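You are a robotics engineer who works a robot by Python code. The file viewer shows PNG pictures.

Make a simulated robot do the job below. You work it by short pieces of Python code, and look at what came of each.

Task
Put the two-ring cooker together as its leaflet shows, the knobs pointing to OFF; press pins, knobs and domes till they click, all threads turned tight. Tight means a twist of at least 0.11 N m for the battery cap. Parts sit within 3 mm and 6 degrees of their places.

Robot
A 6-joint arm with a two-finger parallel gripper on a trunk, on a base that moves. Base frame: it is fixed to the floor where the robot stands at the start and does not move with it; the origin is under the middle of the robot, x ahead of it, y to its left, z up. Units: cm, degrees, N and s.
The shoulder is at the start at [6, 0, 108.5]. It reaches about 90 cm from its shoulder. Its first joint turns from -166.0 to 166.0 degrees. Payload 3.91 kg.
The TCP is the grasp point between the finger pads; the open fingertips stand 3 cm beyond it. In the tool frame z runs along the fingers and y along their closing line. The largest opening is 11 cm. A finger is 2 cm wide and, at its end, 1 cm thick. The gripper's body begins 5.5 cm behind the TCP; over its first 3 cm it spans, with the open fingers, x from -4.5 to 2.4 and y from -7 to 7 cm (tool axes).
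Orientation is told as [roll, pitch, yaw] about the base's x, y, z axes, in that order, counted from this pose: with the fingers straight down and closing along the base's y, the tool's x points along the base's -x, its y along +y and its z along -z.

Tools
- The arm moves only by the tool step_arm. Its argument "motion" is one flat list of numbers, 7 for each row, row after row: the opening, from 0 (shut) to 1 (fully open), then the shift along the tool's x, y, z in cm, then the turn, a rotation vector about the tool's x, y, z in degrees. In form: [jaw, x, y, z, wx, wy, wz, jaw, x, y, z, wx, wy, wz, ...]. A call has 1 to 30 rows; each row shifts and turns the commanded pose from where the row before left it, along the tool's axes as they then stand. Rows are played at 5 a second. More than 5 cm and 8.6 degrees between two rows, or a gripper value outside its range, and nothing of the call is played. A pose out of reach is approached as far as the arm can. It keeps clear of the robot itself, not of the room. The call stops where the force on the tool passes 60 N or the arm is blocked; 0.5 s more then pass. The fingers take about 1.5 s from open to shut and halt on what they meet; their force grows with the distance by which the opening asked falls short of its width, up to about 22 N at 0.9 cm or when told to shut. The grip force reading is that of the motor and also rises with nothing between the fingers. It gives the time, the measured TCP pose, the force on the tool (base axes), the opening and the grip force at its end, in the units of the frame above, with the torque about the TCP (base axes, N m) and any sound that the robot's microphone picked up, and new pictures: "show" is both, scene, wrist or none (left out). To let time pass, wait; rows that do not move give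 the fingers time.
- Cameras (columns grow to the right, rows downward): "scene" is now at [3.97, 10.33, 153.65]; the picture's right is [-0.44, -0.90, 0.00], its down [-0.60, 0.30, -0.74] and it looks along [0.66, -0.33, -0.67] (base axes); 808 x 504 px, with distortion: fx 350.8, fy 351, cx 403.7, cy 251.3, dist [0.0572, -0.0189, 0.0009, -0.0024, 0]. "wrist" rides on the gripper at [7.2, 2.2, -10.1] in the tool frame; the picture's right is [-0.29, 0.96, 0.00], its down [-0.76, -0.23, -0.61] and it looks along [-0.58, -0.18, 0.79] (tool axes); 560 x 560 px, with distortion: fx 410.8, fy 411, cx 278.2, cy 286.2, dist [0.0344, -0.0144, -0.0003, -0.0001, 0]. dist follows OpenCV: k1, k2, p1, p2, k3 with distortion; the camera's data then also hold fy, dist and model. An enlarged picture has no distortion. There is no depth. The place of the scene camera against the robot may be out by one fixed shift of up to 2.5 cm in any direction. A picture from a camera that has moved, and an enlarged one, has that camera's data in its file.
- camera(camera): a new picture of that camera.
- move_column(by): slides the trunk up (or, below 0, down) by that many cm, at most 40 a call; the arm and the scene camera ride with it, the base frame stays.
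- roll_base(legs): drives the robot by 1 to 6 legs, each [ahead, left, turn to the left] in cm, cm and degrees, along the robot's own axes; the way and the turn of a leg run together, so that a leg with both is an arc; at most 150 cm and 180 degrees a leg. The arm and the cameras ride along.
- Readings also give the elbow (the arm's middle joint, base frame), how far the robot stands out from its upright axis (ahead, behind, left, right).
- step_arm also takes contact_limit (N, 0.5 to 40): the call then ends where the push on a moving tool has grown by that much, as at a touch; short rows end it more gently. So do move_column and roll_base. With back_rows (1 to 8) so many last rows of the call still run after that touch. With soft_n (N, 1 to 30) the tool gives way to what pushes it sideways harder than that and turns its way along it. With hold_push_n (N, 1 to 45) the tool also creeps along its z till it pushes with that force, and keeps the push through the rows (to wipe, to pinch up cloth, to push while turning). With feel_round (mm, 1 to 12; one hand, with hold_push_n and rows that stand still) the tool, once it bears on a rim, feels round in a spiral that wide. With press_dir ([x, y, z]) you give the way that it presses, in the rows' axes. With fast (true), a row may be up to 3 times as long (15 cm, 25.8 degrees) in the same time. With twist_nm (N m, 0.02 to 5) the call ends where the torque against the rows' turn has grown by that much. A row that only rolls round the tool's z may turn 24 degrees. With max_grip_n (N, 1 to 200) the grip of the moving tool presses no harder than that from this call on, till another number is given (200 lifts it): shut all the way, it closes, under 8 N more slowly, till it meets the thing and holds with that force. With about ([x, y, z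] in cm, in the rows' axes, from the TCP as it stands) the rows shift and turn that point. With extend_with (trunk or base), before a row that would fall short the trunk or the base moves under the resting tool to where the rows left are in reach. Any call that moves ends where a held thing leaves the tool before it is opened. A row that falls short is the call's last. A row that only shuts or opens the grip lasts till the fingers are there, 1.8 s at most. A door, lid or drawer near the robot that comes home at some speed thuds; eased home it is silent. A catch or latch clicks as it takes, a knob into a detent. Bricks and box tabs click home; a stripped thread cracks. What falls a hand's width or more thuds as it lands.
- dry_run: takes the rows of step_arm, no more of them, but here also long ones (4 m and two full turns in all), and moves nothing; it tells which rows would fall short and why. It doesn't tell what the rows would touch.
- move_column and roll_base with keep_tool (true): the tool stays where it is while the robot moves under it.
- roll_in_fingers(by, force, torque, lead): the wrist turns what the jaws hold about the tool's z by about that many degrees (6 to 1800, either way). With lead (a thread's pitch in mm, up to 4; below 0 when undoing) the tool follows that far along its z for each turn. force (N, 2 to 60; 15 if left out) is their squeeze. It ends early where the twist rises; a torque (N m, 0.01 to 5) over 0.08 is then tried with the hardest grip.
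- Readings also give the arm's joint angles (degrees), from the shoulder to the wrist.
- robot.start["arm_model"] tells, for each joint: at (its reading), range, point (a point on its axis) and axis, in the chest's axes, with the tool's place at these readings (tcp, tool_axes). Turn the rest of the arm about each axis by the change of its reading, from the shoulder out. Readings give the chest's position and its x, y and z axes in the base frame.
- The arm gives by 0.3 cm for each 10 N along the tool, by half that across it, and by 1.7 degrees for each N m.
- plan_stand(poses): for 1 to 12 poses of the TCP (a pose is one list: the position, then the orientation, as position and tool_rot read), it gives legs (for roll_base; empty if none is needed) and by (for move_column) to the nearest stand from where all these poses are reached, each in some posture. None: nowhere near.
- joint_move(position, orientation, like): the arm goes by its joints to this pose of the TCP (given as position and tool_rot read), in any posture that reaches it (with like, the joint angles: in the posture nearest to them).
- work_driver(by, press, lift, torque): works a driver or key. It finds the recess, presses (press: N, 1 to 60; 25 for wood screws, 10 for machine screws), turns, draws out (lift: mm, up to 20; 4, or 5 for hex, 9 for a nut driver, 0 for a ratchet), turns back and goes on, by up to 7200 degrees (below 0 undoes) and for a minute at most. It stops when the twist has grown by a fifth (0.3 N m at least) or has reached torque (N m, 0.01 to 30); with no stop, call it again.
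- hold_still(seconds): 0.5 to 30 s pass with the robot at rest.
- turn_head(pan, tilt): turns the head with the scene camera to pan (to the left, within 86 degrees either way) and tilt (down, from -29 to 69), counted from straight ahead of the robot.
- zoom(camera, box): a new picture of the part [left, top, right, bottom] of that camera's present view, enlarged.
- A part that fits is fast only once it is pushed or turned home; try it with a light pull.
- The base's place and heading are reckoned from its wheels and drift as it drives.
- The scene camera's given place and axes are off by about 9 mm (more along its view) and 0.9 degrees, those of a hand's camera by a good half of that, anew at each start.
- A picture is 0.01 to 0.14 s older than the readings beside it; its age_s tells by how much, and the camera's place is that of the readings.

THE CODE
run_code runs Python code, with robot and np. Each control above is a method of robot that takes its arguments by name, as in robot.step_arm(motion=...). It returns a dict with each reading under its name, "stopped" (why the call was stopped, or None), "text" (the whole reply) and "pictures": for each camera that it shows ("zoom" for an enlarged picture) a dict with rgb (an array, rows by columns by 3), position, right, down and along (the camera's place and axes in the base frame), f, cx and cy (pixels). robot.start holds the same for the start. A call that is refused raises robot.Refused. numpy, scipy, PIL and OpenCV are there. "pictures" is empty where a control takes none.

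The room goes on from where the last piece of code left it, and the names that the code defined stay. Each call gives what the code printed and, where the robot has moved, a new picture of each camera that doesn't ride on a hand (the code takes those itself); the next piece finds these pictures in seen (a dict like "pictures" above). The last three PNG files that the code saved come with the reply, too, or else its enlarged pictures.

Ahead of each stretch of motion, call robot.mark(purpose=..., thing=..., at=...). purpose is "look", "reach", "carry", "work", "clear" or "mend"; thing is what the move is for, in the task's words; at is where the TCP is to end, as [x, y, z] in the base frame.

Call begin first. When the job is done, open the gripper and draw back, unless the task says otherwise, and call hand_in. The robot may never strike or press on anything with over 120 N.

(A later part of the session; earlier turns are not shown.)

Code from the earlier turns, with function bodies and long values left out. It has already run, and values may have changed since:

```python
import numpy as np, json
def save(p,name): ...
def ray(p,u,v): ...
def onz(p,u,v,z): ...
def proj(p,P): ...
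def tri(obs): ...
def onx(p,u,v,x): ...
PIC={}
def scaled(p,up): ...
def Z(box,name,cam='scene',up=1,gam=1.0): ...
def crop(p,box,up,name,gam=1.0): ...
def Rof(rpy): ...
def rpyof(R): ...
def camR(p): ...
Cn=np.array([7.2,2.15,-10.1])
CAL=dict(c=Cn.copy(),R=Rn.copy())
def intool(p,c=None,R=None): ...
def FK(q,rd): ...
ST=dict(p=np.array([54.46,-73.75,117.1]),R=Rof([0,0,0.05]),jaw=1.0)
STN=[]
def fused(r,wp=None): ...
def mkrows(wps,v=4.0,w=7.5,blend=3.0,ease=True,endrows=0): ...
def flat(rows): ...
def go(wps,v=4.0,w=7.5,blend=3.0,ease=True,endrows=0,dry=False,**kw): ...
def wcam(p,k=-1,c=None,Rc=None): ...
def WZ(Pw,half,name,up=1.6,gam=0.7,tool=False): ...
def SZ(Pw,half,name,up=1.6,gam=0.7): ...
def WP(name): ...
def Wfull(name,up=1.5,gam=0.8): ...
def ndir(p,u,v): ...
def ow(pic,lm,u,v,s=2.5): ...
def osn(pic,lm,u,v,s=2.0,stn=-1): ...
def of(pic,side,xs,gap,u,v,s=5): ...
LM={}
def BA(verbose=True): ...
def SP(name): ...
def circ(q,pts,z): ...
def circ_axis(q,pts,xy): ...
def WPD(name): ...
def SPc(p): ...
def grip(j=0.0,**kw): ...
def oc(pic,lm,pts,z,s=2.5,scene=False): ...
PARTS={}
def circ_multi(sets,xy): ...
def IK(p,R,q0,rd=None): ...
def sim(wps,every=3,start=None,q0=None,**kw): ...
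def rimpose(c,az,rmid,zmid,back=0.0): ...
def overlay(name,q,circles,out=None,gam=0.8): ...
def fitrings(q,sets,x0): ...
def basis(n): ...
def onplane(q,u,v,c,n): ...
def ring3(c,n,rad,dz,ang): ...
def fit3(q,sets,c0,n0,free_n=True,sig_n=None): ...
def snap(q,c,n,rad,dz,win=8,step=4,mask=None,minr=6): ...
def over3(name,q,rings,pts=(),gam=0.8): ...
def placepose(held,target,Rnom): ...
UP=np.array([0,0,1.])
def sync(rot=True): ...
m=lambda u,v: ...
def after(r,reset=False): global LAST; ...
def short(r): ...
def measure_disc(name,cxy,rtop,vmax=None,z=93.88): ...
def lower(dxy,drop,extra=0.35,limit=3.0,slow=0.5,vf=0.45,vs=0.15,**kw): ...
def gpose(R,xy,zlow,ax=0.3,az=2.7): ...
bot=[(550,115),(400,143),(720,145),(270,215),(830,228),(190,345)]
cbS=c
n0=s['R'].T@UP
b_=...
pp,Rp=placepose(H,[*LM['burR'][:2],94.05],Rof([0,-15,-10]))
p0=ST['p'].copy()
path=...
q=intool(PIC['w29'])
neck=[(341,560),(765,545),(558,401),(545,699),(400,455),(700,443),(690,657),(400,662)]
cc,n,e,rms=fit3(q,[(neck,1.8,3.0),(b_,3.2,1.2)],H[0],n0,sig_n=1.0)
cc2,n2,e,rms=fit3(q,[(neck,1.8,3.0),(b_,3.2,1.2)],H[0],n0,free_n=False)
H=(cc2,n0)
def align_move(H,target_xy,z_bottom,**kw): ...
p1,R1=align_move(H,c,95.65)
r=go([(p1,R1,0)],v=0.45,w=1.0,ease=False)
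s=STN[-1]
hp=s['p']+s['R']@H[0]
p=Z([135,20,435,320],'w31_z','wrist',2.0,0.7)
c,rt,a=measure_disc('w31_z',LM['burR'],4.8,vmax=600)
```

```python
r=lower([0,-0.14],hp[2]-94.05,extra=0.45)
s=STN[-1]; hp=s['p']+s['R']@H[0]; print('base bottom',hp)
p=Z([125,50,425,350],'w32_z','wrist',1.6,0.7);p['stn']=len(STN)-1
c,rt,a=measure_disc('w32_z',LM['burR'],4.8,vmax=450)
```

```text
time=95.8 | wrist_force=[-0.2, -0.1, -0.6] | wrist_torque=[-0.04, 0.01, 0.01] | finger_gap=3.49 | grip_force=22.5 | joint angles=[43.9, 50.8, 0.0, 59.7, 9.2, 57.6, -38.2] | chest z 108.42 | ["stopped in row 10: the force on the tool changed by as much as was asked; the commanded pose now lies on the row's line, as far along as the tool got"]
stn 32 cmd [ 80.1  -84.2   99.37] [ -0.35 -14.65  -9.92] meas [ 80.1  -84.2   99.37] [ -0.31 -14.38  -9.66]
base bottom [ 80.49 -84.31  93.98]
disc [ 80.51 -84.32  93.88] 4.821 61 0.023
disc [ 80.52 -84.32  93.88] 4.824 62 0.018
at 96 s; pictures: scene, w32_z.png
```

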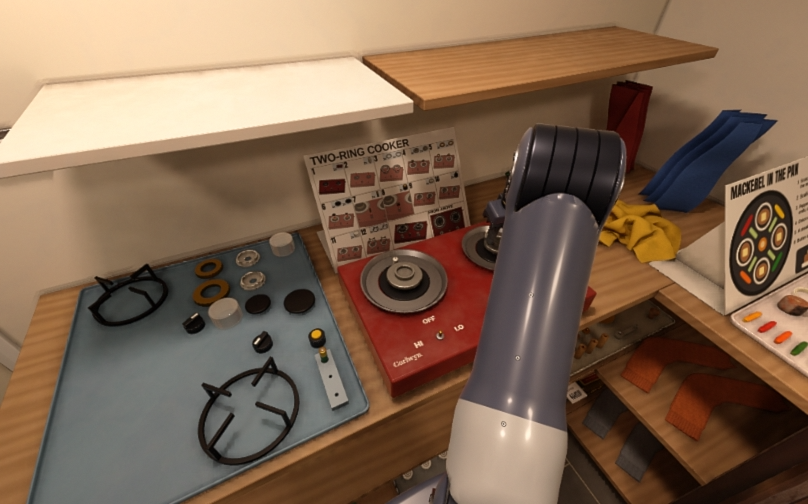

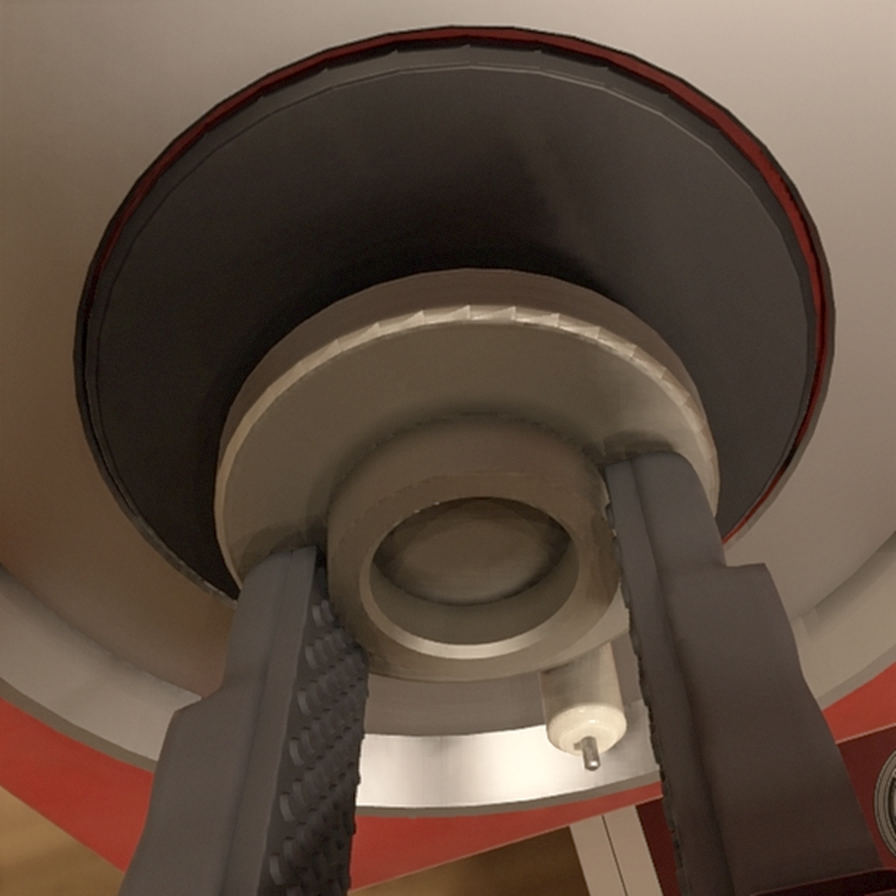

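```python
robot.mark(purpose='clear',thing='small burner base',at=list(map(float,ST['p']+[0,0,3])))
r=grip(0.44)
b=PARTS['ringB']+[-0.15,0.0,0]
Rt=Rof([0,-22,12]); pg=gpose(Rt,b,86.75,ax=0.45); print(pg)
robot.mark(purpose='reach',thing='large brass ring',at=list(map(float,pg)))
p0=ST['p'].copy()
path=[(p0+[-0.5,0,3],None,.44),([79,-74,103],Rof([0,-16,-7]),.5),([82,-42,102.5],Rof([0,-20,5]),.7),([95,-24,97.5],Rt,.82),(pg+[-0.6,-0.15,3.5],Rt,.84),(pg,Rt,.84)]
q_=sim(path,v=3.9,blend=3,every=3)
r=go(path,v=3.9,blend=3)
WZ([0.5,0,2.8],150,'w33',tool=True,up=2.0,gam=0.7)
```

```text
time=96.4 | wrist_force=[0.2, 0.2, -0.3] | wrist_torque=[0.02, 0.02, 0.03] | finger_gap=4.9 | grip_force=0.0 | joint angles=[44.0, 50.5, 0.0, 60.2, 9.5, 57.0, -38.5] | chest z 108.42 | ['mean force: [0.1, 0.23, -0.32]']
[103.06 -18.73  89.91]
0 [ 79.79 -84.18 101.22] [ 44.  49.  60.   9.  59. -38.] wrist [ 74.7  -83.16 121.05] err 0.00
3 [ 79.11 -74.36 102.93] [ 37.  37.  77.  10.  52. -35.] wrist [ 73.52 -73.66 122.64] err 0.00
6 [ 80.03 -63.02 102.83] [ 25.  31.  88.   9.  45. -28.] wrist [ 73.92 -62.74 122.39] err 0.00
9 [ 81.09 -51.67 102.65] [ 11.  27.  94.   6.  40. -17.] wrist [ 74.49 -51.86 122.06] err 0.00
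12 [ 83.03 -40.7  102.1 ] [-3. 29. 93.  1. 38. -3.] wrist [ 76.   -41.38 121.35] err 0.00
15 [ 89.47 -31.66  99.63] [-13.  41.  79.  -2.  39.   6.] wrist [ 82.16 -32.83 118.75] err 0.00
18 [ 96.31 -23.16  96.77] [-19.  55.  58.  -4.  45.  10.] wrist [ 88.8  -24.75 115.78] err 0.00
21 [102.83 -18.78  91.22] [-21.  73.  33.  -4.  53.  11.] wrist [ 95.32 -20.38 110.22] err 0.00
22 [103.06 -18.73  89.91] [-21.  74.  32.  -4.  52.  11.] wrist [ 95.54 -20.32 108.91] err 0.00
rows 23 max step 11.41801685950815
time=102.2 | wrist_force=[0.6, -0.9, -0.4] | wrist_torque=[-0.02, -0.01, 0.01] | finger_gap=9.17 | grip_force=0.1 | joint angles=[-20.7, 74.6, 0.0, 31.1, -3.9, 52.7, 10.6] | chest z 108.46 | []
stn 33 cmd [103.06 -18.73  89.91] [  0. -22.  12.] meas [103.27 -18.76  89.91] [  0.11 -21.75  12.  ]
at 102 s; pictures: scene, w33.png
```

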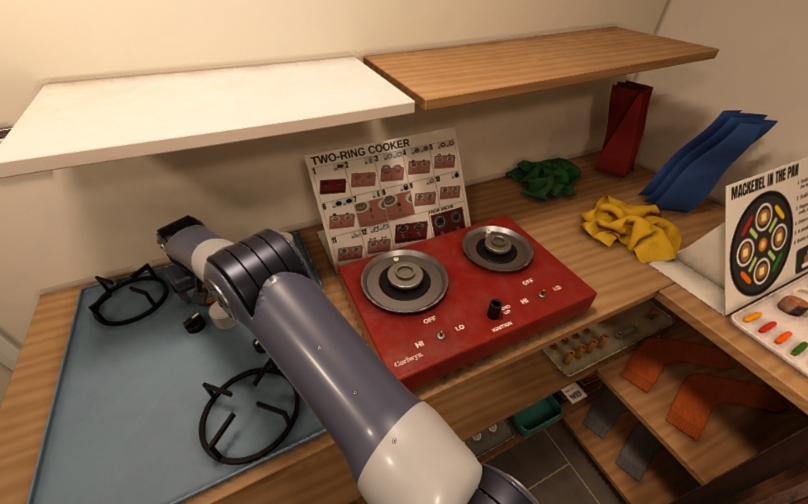

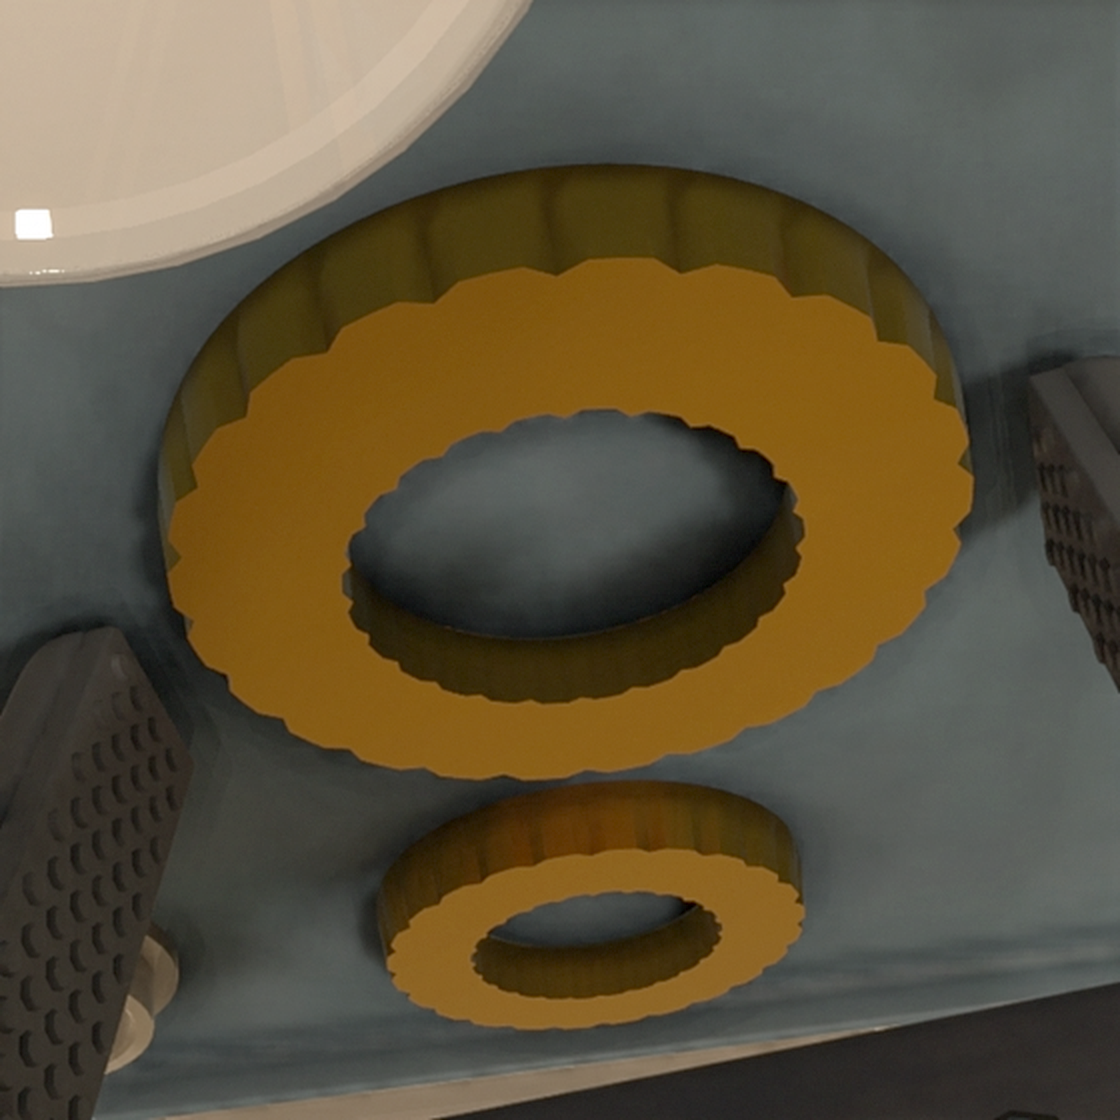

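```python
q=WP('w33'); s=STN[-1]
ob=[(160,445),(215,327),(320,242),(440,189),(610,163),(780,197),(880,252),(945,335)]
ib=[(352,566),(400,610),(520,640),(620,627),(720,578),(780,510)]
ot=[(168,535),(205,440),(290,365),(385,307),(490,270),(620,257),(740,267),(850,303),(925,360),(962,425),(973,490),(920,610),(850,675),(690,755),(540,780),(400,768),(250,707),(175,600)]
for z in (86.3,86.45):
    x,e=fitrings(q,[(ob,None,0.),(ib,None,0.),(ot,None,None)],[103.7,-18.6,z]) if False else (None,None)
    c,rad,e=circ(q,ob,z); print(z,'outer bottom',c,rad,e,'inner bottom',circ_axis(q,ib,c[:2]),'top',circ_axis(q,ot,c[:2]))
    print('  tool',s['R'].T@(c+[0,0,.6]-s['p']))
    sb=[(378,900),(420,840),(520,796),(640,780),(740,796),(790,830)]; st=[(387,960),(440,897),(530,865),(650,848),(750,866),(804,912),(770,967),(680,1010),(560,1030),(440,1012)]
    c2,rad2,e=circ(q,st,z+1.0); print('  small',c2,rad2,e,circ_axis(q,sb,c2[:2]))
qs=SP('s1_mid'); print('scene big',circ(qs,[(430,549),(647,400),(620,457),(350,525)],86.4),circ(qs,[(319,455),(634,375),(525,303),(425,523),(420,330)],87.4),'small',circ(qs,[(336,228),(572,175),(495,123),(410,274),(410,146),(520,243)],87.4))
```

```text
86.3 outer bottom [103.94 -18.53  86.3 ] 4.037710408839932 0.028270130310343866 inner bottom (array([86.34,  2.35]), np.float64(0.02392482958374753)) top (array([87.27,  3.93]), np.float64(0.04733285314434932))
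  tool [0.47 0.08 3.06]
  small [112.96 -18.61  87.3 ] 3.1093577341985372 0.08488003532217414 (array([86.29,  3.2 ]), np.float64(0.011594654597560261))
86.45 outer bottom [103.76 -18.54  86.45] 3.979588326919829 0.027863187103146725 inner bottom (array([86.49,  2.31]), np.float64(0.023580436189685194)) top (array([87.41,  3.88]), np.float64(0.046651505663276804))
  tool [0.57 0.11 2.85]
  small [112.63 -18.62  87.45] 3.0598478809118235 0.08352850279966262 (array([86.46,  3.15]), np.float64(0.011410034557670201))
scene big (array([103.81, -18.56,  86.4 ]), np.float64(4.019627018853352), np.float64(0.04020513343617349)) (array([103.69, -18.63,  87.4 ]), np.float64(3.926054197311675), np.float64(0.028312368139185917)) small (array([112.6 , -18.79,  87.4 ]), np.float64(3.0986734780544514), np.float64(0.0532983721718816))
at 102 s; pictures: none, as the robot has not moved
```

```python
def shift_close(d_base,j=0.0):
    d=ST['R'].T@np.array(d_base,float)
    r=robot.step_arm(motion=flat([[ST['jaw'],*d,0,0,0],[j,0,0,0,0,0,0]])); ST['p']=ST['p']+d_base; ST['jaw']=j; short(r); after(r); return r
r=shift_close(np.array([-0.02,0.08,-0.2]))
WZ([0.5,0,2.8],150,'w34',tool=True,up=2.0,gam=0.7)
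q=intool(PIC['w34']); s=STN[-1]; n0=s['R'].T@UP
c=s['R'].T@(np.array([103.83,-18.54,86.4])-s['p'])
def fit_ring(q,c,n,ro,ri,sig=0.7):
    n0=n.copy(); v0=proj(q,c)[0][1]
    for win in (12,7,5):
        a=snap(q,c,n,ro,0,win=win,mask=lambda u,v:v<v0-90,minr=2); b_=snap(q,c,n,ri,0,win=win,mask=lambda u,v:v>v0+60,minr=2)
        t=snap(q,c,n,ro-0.12,1.0,win=win)
        c,n,e,rms=fit3(q,[(a,ro,0),(b_,ri,0),(t,ro-0.12,1.0)],c,n0,sig_n=sig)
    print(c,n,'tilt',np.degrees(np.arccos(n@n0)).round(2),round(e,3),round(rms,3),len(a),len(b_),len(t)); return c,n
H=fit_ring(q,c,n0,4.0,2.32)
over3('w34',q,[(*H,4.0,0),(*H,2.32,0),(*H,3.88,1.0)])
```

```text
time=103.3 | wrist_force=[-0.8, -0.5, 0.5] | wrist_torque=[0.05, 0.02, 0.04] | finger_gap=7.82 | grip_force=21.8 | joint angles=[-20.9, 74.8, 0.0, 31.1, -4.3, 52.5, 10.9] | chest z 108.46 | []
stn 34 cmd [103.04 -18.65  89.71] [  0. -22.  12.] meas [103.15 -18.72  89.73] [ -0.15 -21.82  12.08]
[ 0.63 -0.02  3.35] [-0.37 -0.   -0.93] tilt 0.21 0.11 0.031 35 31 73
at 103 s; pictures: scene, w34.png
```

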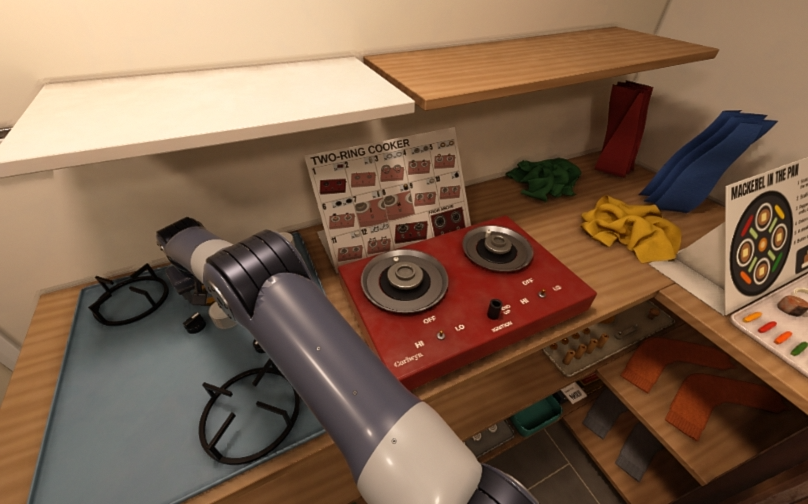

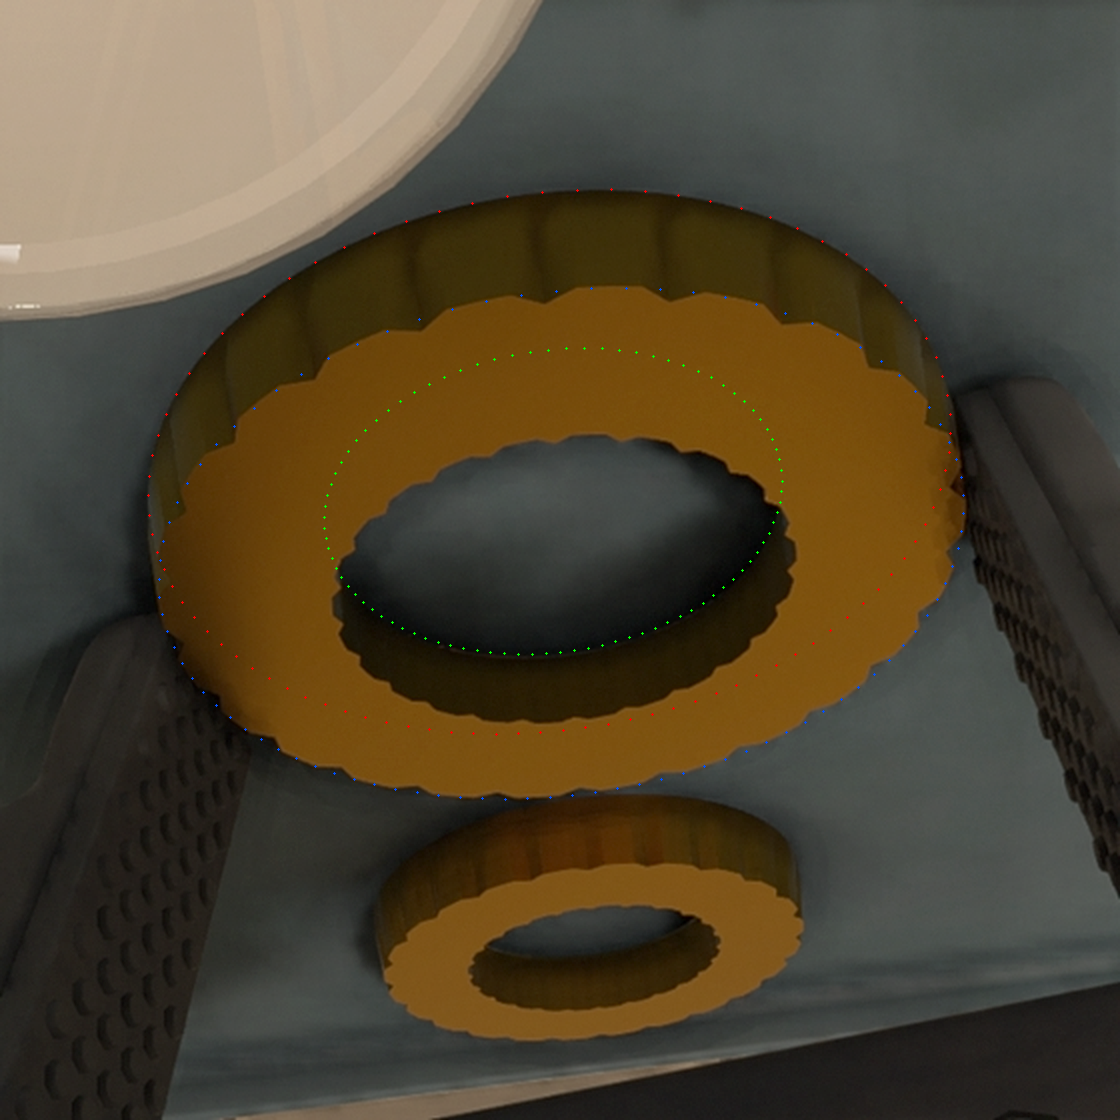

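```python
pp,Rp=placepose((H[0],n0),[*LM['burL'][:2],96.05],Rof([0,-22,0])); print(pp,rpyof(Rp))
robot.mark(purpose='carry',thing='large brass ring',at=list(map(float,pp)))
p0=ST['p'].copy()
path=[(p0+[-0.3,0,6],None,0),([90,-30,100.5],Rof([0,-22,8]),0),([81.5,-48,103.3],Rp,0),(pp+[0,0,2.0],Rp,0)]
r=go(path,v=3.8,blend=3.5)
p=Z([135,40,435,340],'w35_z','wrist',2.0,0.7);p['stn']=len(STN)-1
c,rt,a=measure_disc('w35_z',LM['burL'],5.6,vmax=500)
s=STN[-1]; hp=s['p']+s['R']@H[0]; hn=s['R']@H[1]; print('held',hp,hn)
over3('w35_z',WP('w35_z'),[(c,UP,rt,0),(hp,hn,4.0,0),(c,UP,2.2,97.05-93.88),(c,UP,4.0,95.25-93.88)])
```

```text
[ 80.3  -58.9   99.39] [ -0.15 -21.82   0.06]
time=107.0 | wrist_force=[0.4, 0.0, -1.5] | wrist_torque=[0.01, 0.02, 0.0] | finger_gap=7.82 | grip_force=22.1 | joint angles=[21.5, 29.2, 0.0, 94.6, 13.0, 36.4, -30.6] | chest z 108.41 | []
stn 35 cmd [ 80.3  -58.9  101.39] [ -0.15 -21.82   0.06] meas [ 80.35 -59.03 101.43] [ -0.08 -21.68   0.16]
disc [ 80.99 -58.89  93.88] 5.628 30 0.024
disc [ 80.99 -58.89  93.88] 5.633 33 0.015
held [ 80.99 -59.05  98.09] [-0. -0.  1.]
at 107 s; pictures: scene, w35_z.png
```

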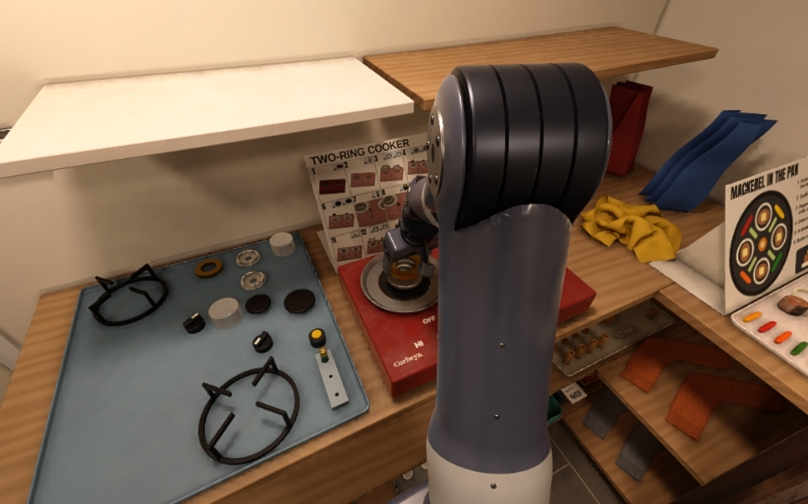

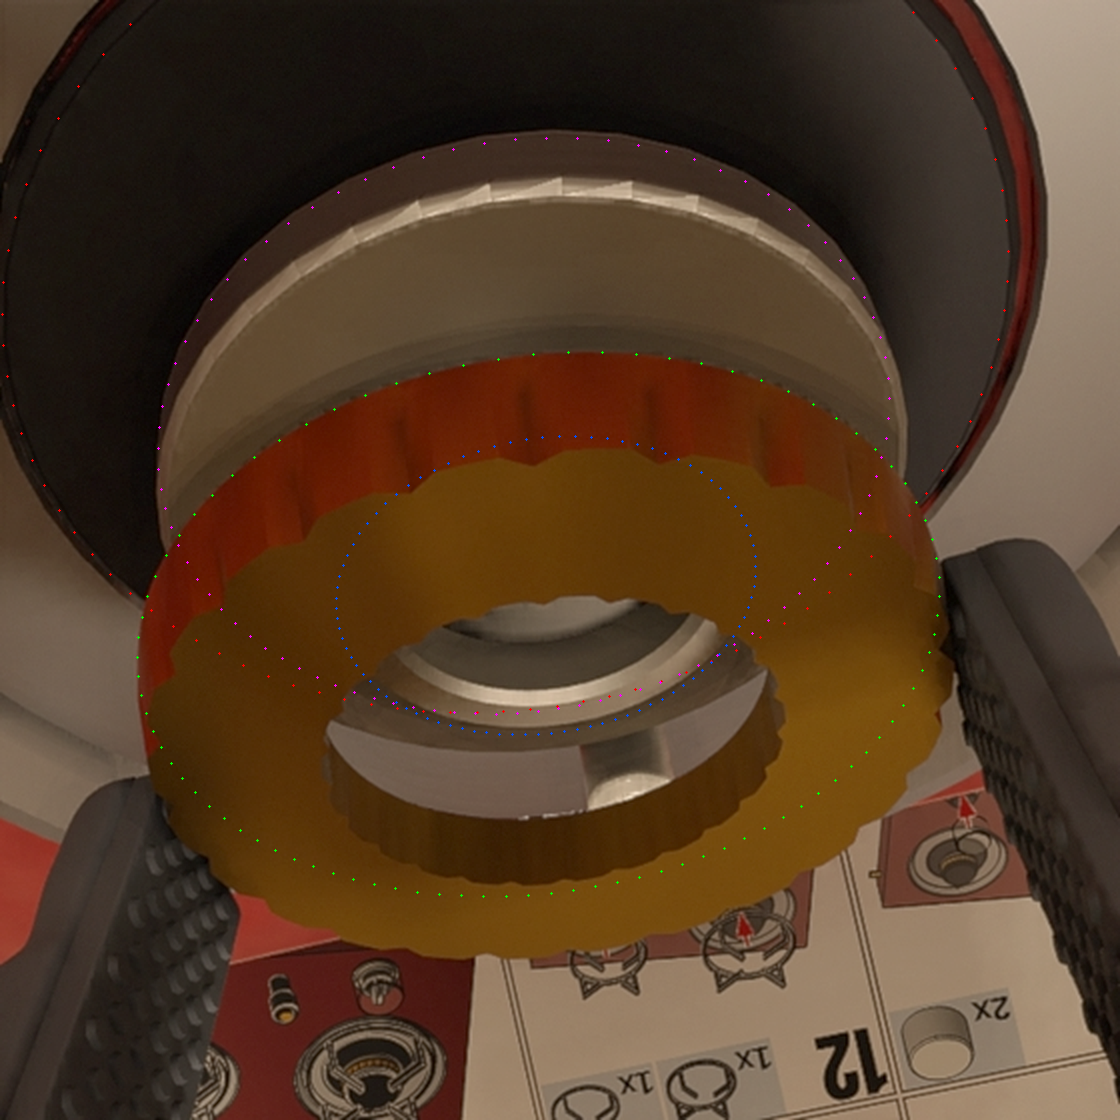

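```python
q=WP('w35_z')
cb=np.array([80.9,-58.87,94.05])
for win in (10,6,4):
    a=snap(q,cb,UP,4.0,1.2,win=win,mask=lambda u,v:v<420,minr=2)
    nk=snap(q,cb,UP,2.2,3.0,win=min(win,5),mask=lambda u,v:v>660 and 385<u<720,minr=2)
    cb,n,e,rms=fit3(q,[(a,4.0,1.2),(nk,2.2,3.0)],cb,UP,free_n=False); print(cb,e,rms,len(a),len(nk))
H2=fit_ring(intool(PIC['w35_z']),H[0],H[1],4.0,2.32)
hp=s['p']+s['R']@H2[0]; print('held',hp)
over3('w35_z',q,[(cb,UP,4.0,1.2),(cb,UP,2.2,3.0),(hp,s['R']@H2[1],4.0,0),(hp,s['R']@H2[1],2.32,0)])
SZ([81,-59,97],20,'s35',up=1.2)
```

```text
[ 80.98 -58.85  93.96] 0.08781255952487221 0.018907475988081106 39 27
[ 80.98 -58.86  93.95] 0.04669058584036723 0.010962189159054067 38 28
[ 80.98 -58.86  93.95] 0.03692324973548411 0.008711628632602508 39 28
[ 0.64 -0.02  3.33] [-0.37 -0.   -0.93] tilt 0.14 0.114 0.035 35 32 74
held [ 80.98 -59.05  98.1 ]
at 107 s; pictures: w35_z.png, s35.png
```

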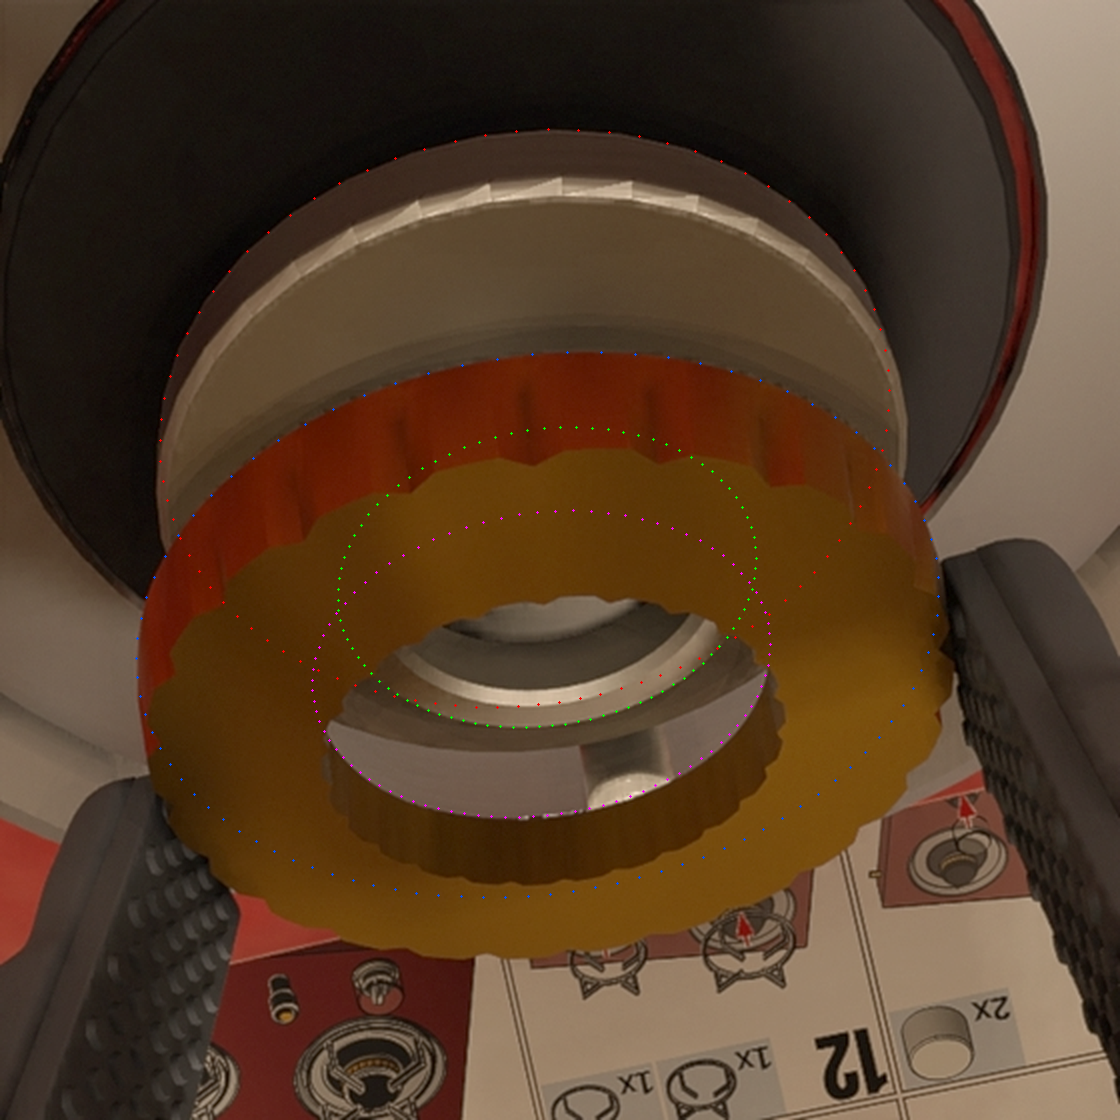

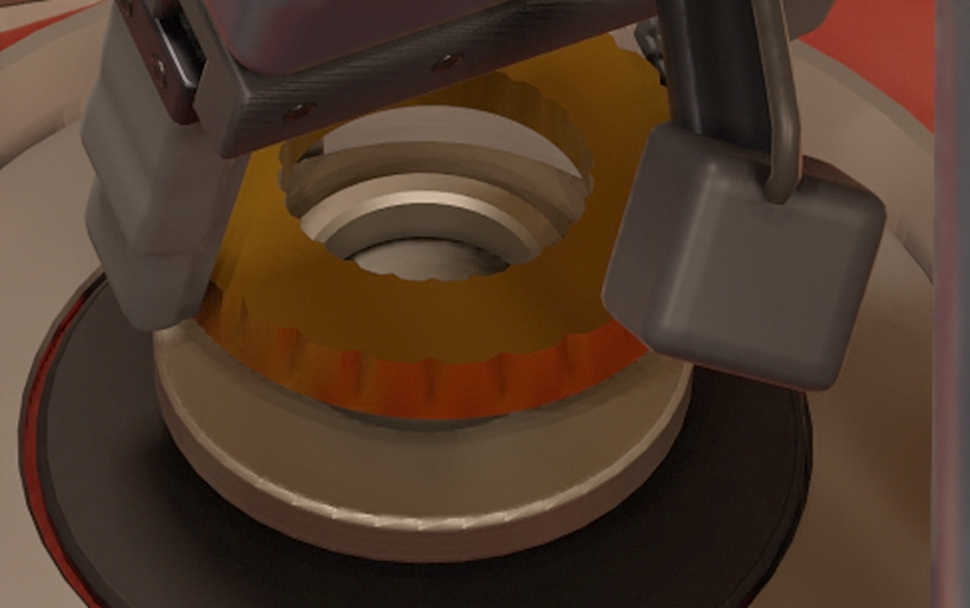

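```python
H=H2
def fit_base(name,cb,rf,rn,vf=420,lo=660):
    q=WP(name)
    for win in (8,5,4):
        a=snap(q,cb,UP,rf,1.2,win=win,mask=lambda u,v:v<vf,minr=2)
        u0,v0=proj(q,cb+[0,0,3.0])[0]; w=np.linalg.norm(proj(q,cb+[0,rn,3.0])[0]-[u0,v0])
        nk=snap(q,cb,UP,rn,3.0,win=min(win,5),mask=lambda u,v:v>v0+w*0.3 and abs(u-u0)<w*.75,minr=2)
        cb,n,e,rms=fit3(q,[(a,rf,1.2),(nk,rn,3.0)],cb,UP,free_n=False)
    print('base',cb,round(e,3),round(rms,3),len(a),len(nk)); return cb
r=go([(ST['p']+[0,0.16,-0.85],None,0)],v=0.45,ease=False)
p=Z([135,60,435,360],'w36_z','wrist',2.0,0.7);p['stn']=len(STN)-1
cb=fit_base('w36_z',cb,4.0,2.2)
s=STN[-1];hp=s['p']+s['R']@H[0]; print('held',hp)
over3('w36_z',WP('w36_z'),[(cb,UP,4.0,1.2),(cb,UP,2.2,3.0),(hp,s['R']@H[1],4.0,0),(hp,s['R']@H[1],2.32,0)])
```

```text
time=108.4 | wrist_force=[0.2, 0.3, -1.4] | wrist_torque=[0.0, 0.0, -0.01] | finger_gap=7.82 | grip_force=21.9 | joint angles=[21.0, 30.1, 0.0, 95.2, 13.2, 34.9, -30.5] | chest z 108.41 | []
stn 36 cmd [ 80.3  -58.74 100.54] [ -0.15 -21.82   0.06] meas [ 80.44 -58.69 100.56] [ -0.16 -21.65   0.12]
base [ 81.03 -58.83  93.97] 0.037 0.009 38 27
held [ 81.07 -58.72  97.23]
at 108 s; pictures: scene, w36_z.png
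```

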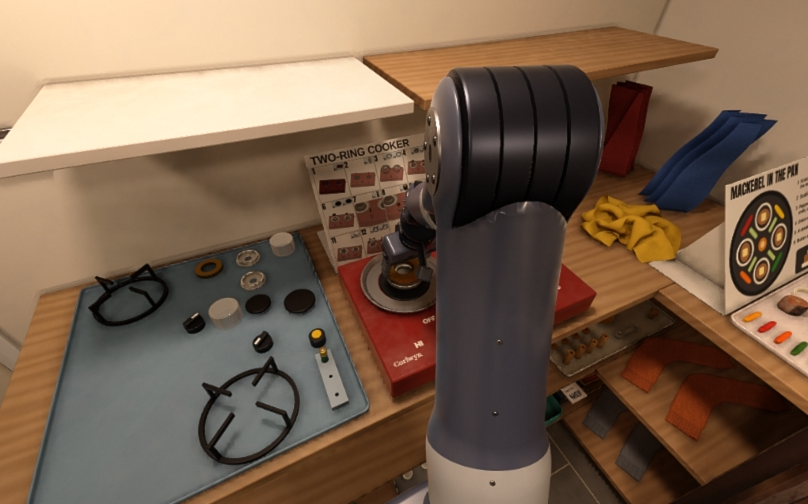

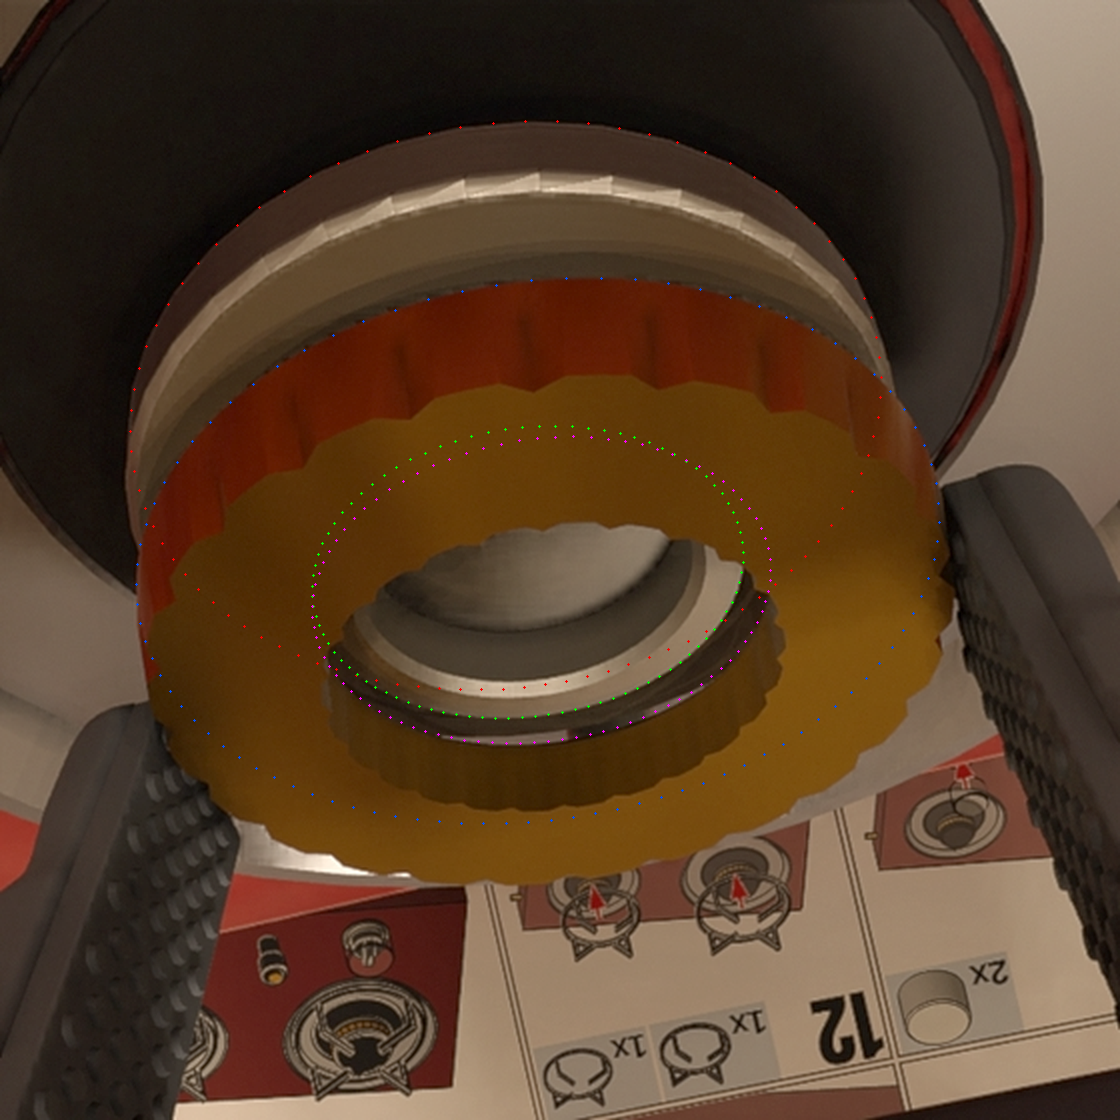

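```python
r=lower([-0.04,-0.10],hp[2]-(cb[2]+2.0),extra=0.4,vf=0.25)
p=Z([135,60,435,360],'w37_z','wrist',1.6,0.7);p['stn']=len(STN)-1
s=STN[-1];hp=s['p']+s['R']@H[0]; print('held',hp)
```

```text
time=110.7 | wrist_force=[0.3, 0.0, -0.8] | wrist_torque=[0.0, -0.03, 0.0] | finger_gap=7.82 | grip_force=21.9 | joint angles=[21.3, 31.3, 0.0, 95.8, 14.0, 33.2, -31.7] | chest z 108.41 | ["stopped in row 9: the force on the tool changed by as much as was asked; the commanded pose now lies on the row's line, as far along as the tool got"]
stn 37 cmd [ 80.31 -58.98  99.36] [ -0.15 -21.82   0.06] meas [ 80.31 -58.98  99.36] [ -0.14 -21.72   0.16]
held [ 80.95 -59.01  96.02]
at 111 s; pictures: scene, w37_z.png
```

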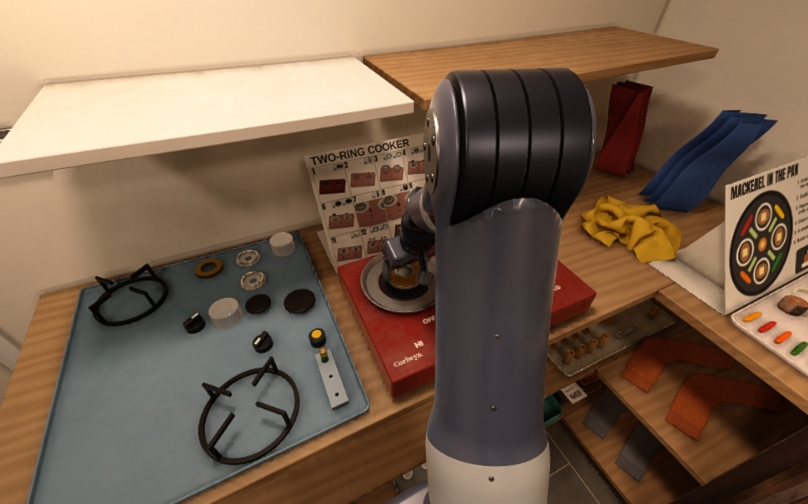

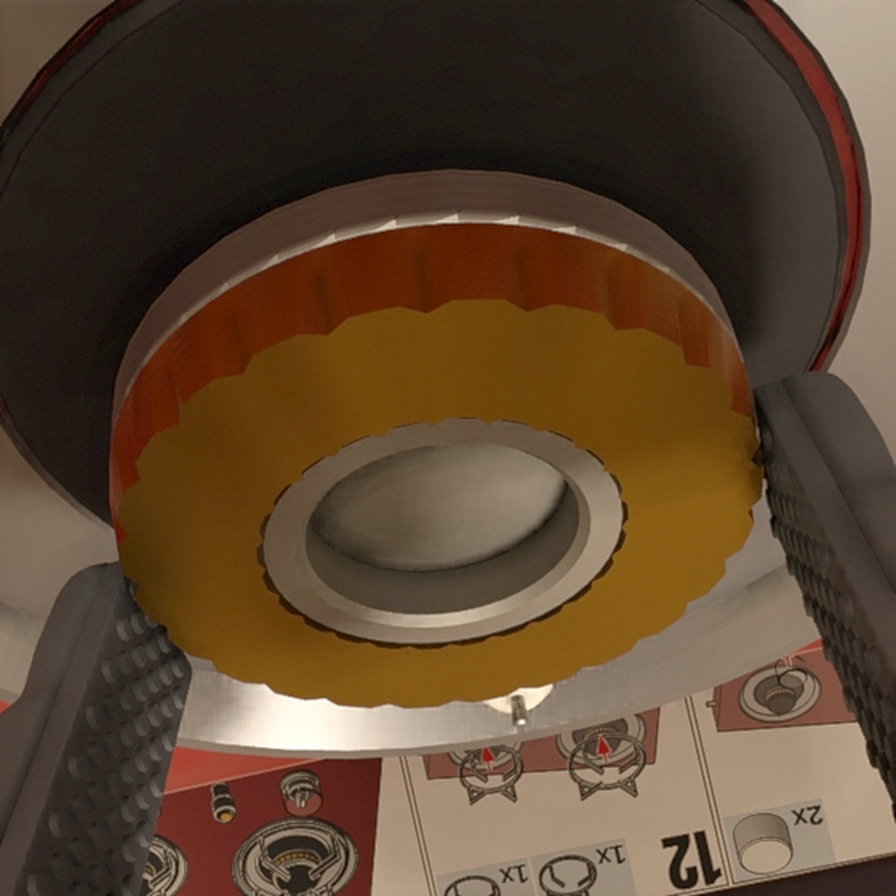

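```python
ZT=86.4
OBST={ # cylinders: x,y,r,top
 'domeN':(94.35,-21.15,3.05,90.1),'domeF':(112.4,-37.25,3.05,90.1),'knobN':(83.45,-26.8,2.0,89.6),'knobF':(95.05,-14.55,2.0,89.6),
 'bezF':(112.6,-27.95,3.0,87.5),'bezN':(103.65,-27.8,3.0,87.5),'capS':(94.6,-27.75,2.9,87.7),'capB':(91.3,-36.55,3.7,87.7),
 'supB':(70.2,-22.3,8.5,91.6),'supS':(109.7,-2.1,7.4,91.6),'batcap':(79.6,-37.4,1.8,89.4),'bat':(73.57,-37.27,0.75,91.5),
 'burL':(80.95,-58.9,4.0,97.1),'burR':(80.5,-84.36,3.2,97.1),'pinL':(85.88,-59,.62,97.2),'pinR':(84.63,-84.42,.62,97.2),
 'trayL':(80.95,-58.9,9.8,94.75),'trayR':(80.5,-84.36,8.6,94.75),'tube':(64.47,-71.12,1.3,97.2),'spL':(64.68,-58.59,.8,95.3),'spR':(64.15,-84.08,.8,95.3)}
BOX={'cooker':((59.6,-96,85),(91.6,-46.3,93.6)),'shelf':((89.2,-150,127.6),(123,-4,130)),'table':((58,-150,80),(123,20,86.4)),'wall':((121.8,-150,0),(130,40,200)),
     'bluerimR':((61,-42.9,80),(118,-42.1,87.2)),'bluerimB':((117,-42.9,80),(118,9,87.2))}
def handpts(gap):
    g=gap/2; pts={}
    pts['finger']=[(sx,sy*(g+t),z) for sx in(-1,0,1) for sy in(-1,1) for t,z in[(0,3),(1,3),(1,1.5),(1.5,0),(1.5,-3),(0,0)]]
    pts['body']=[(x,y,z) for x in(-4.5,-1,2.4) for y in np.linspace(-7,7,9) for z in(-5.5,-8.5)]+[(x,y,z) for x in(-4.5,3.5) for y in np.linspace(-7.3,7.3,9) for z in(-9.5,-12)]
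    Rc=CAL['R']; pts['cam']=[tuple(c0+Rc@np.array([a,b,d])) for c0 in (CAL['c'],Cn) for a in(-1.6,0,1.6) for b in(-1.6,0,1.6) for d in(0.3,-3)]
    return {k:np.array(v,float) for k,v in pts.items()}
def clearance(p,R,gap,skip=(),extra=None):
    out={}; hp=handpts(gap)
    if extra is not None: hp['held']=extra
    W={k:p+v@R.T for k,v in hp.items()}; W['wrist']=(p-20.5*R[:,2])[None]
    for k,X in W.items():
        rad=5.0 if k=='wrist' else 0
        for nme,(x,y,rr,top) in OBST.items():
            if nme in skip: continue
            dr=np.hypot(X[:,0]-x,X[:,1]-y)-rr; dz=X[:,2]-top
            d=np.where((dr>0)&(dz>0),np.hypot(dr,dz),np.maximum(dr,dz)); out[(k,nme)]=d.min()-rad
        for nme,(lo,hi) in BOX.items():
            if nme in skip: continue
            dd=np.maximum(np.array(lo)-X,X-np.array(hi)); d=np.where((dd>0).any(1),np.linalg.norm(np.maximum(dd,0),axis=1),dd.max(1)); out[(k,nme)]=d.min()-rad
        # leaflet: leaning sheet
        t=np.clip((X[:,2]-86)/26,0,1); dx=np.abs(X[:,0]-(97.5+15*t))*0.87; dy=np.maximum(X[:,1]+47.2,0); dz=np.maximum(X[:,2]-112.2,0)
        out[(k,'leaflet')]=np.sqrt(dx**2+dy**2+dz**2).min()-rad
    return out
def check(wps,skip=(),extra=None,thr=1.5,start=None,**kw):
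    old=dict(ST)
    if start is not None: ST['p'],ST['R'],ST['jaw']=np.array(start[0],float),start[1],start[2]
    kw2=dict(kw); kw2['v']=kw.get('v',4)/3; kw2['w']=kw.get('w',7.5)/3; gap=kw2.pop('gap',None)
    rows,poses=mkrows(wps,**kw2); ST.update(old); best={}
    for i,((p,R),row) in enumerate(zip(poses,rows)):
        for k,d in clearance(p,R,row[0]*11 if gap is None else gap,skip,extra).items():
            if k not in best or d<best[k][0]: best[k]=(d,i,p)
    for k,(d,i,p) in sorted(best.items(),key=lambda t:t[1][0]):
        if d<thr: print(k,round(d,2),'at',i,'/',len(rows),p)
b=np.array([112.68,-18.7])
for th,yw in ((39,8),(38,14),(40,0)):
    Rt=Rof([0,-th,yw]); pg=gpose(Rt,b,86.6,ax=0.6,az=2.55); q_,e=IK(pg,Rt,[-21,85,0,10,0,50,10])
    print(th,yw,pg,np.round(q_),e,[(k,round(d,2)) for k,d in sorted(clearance(pg,Rt,7.6).items(),key=lambda t:t[1])[:5]])
```

```text
39 8 [111.55 -18.86  89.56] [-20.  86.   0.  14. -11.  42.  17.] 1.2160025853467328e-06 [(('finger', 'table'), np.float64(0.2)), (('cam', 'domeN'), np.float64(1.34)), (('finger', 'bezF'), np.float64(1.39)), (('finger', 'bluerimB'), np.float64(2.24)), (('cam', 'knobF'), np.float64(2.63))]
38 14 [111.62 -18.97  89.58] [-18.  86.   0.  13.  -4.  43.   7.] 7.30094148507134e-07 [(('finger', 'table'), np.float64(0.2)), (('finger', 'bezF'), np.float64(1.4)), (('cam', 'domeN'), np.float64(1.53)), (('finger', 'bluerimB'), np.float64(1.78)), (('cam', 'knobF'), np.float64(3.45))]
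40 0 [111.5  -18.7   89.54] [-21.  87.   0.  12. -19.  45.  31.] 1.891696645092944e-06 [(('finger', 'table'), np.float64(0.2)), (('finger', 'bezF'), np.float64(1.45)), (('cam', 'domeN'), np.float64(1.52)), (('cam', 'knobF'), np.float64(1.87)), (('finger', 'bluerimB'), np.float64(2.89))]
at 111 s; pictures: none, as the robot has not moved
```

```python
robot.mark(purpose='clear',thing='large brass ring',at=list(map(float,ST['p']+[0,0,3])))
r=grip(0.82)
Rt=Rof([0,-38.5,14]); pg=gpose(Rt,b,86.58,ax=0.6,az=2.55); print(pg)
p0=ST['p'].copy()
path=[(p0+[0,0,3],None,.82),([86,-45,102],Rof([0,-26,5]),.75),([103,-24,96.5],Rof([0,-37,13]),.69),(pg+[-0.3,-0.1,3.8],Rt,.68),(pg+[0,0,1.3],Rt,.68)]
check(path,v=3.8,blend=3); q_=sim(path,v=3.8,blend=3,every=3)
robot.mark(purpose='reach',thing='small brass ring',at=list(map(float,pg)))
r=go(path,v=3.6,blend=3)
WZ([1.2,0,3.8],140,'w38',tool=True,up=2.0,gam=0.7)
```

```text
time=111.4 | wrist_force=[0.3, -0.5, -0.1] | wrist_torque=[0.01, 0.0, -0.01] | finger_gap=8.98 | grip_force=0.0 | joint angles=[21.3, 31.3, 0.0, 95.8, 14.0, 33.3, -31.7] | chest z 108.42 | ['mean force: [-0.39, -0.09, -0.31]']
[111.6  -18.97  89.55]
('finger', 'burL') 0.44 at 0 / 48 [ 80.31 -58.98  99.98]
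('finger', 'table') 1.48 at 47 / 48 [111.6  -18.97  90.85]
0 [ 80.32 -58.96 101.21] [ 21.  29.  95.  13.  36. -31.] wrist [ 72.7  -58.91 120.25] err 0.00
3 [ 84.   -49.91 102.13] [  9.  29.  94.   9.  33. -19.] wrist [ 75.5  -50.39 120.78] err 0.00
6 [ 89.69 -40.44 100.81] [-3. 36. 86.  4. 29. -7.] wrist [ 80.02 -41.62 118.84] err 0.00
9 [ 96.66 -31.84  98.55] [-11.  48.  72.  -1.  27.   2.] wrist [ 85.7  -33.83 115.77] err 0.00
12 [103.89 -23.61  96.15] [-17.  61.  52.  -5.  30.   7.] wrist [ 91.83 -26.41 112.49] err 0.00
15 [111.44 -19.02  92.16] [-18.  82.  16.  -4.  43.   7.] wrist [ 99.06 -22.11 108.2 ] err 0.00
16 [111.6  -18.97  90.85] [-18.  84.  15.  -4.  43.   7.] wrist [ 99.21 -22.06 106.89] err 0.00
rows 17 max step 14.61838369452391
time=116.0 | wrist_force=[0.9, -0.4, 0.5] | wrist_torque=[-0.01, 0.01, 0.01] | finger_gap=7.48 | grip_force=0.0 | joint angles=[-18.4, 84.0, 0.0, 14.7, -4.1, 43.1, 6.8] | chest z 108.57 | []
stn 38 cmd [111.6  -18.97  90.85] [ -0.  -38.5  14. ] meas [111.67 -19.06  91.04] [  0.05 -38.26  13.73]
at 116 s; pictures: scene, w38.png
```

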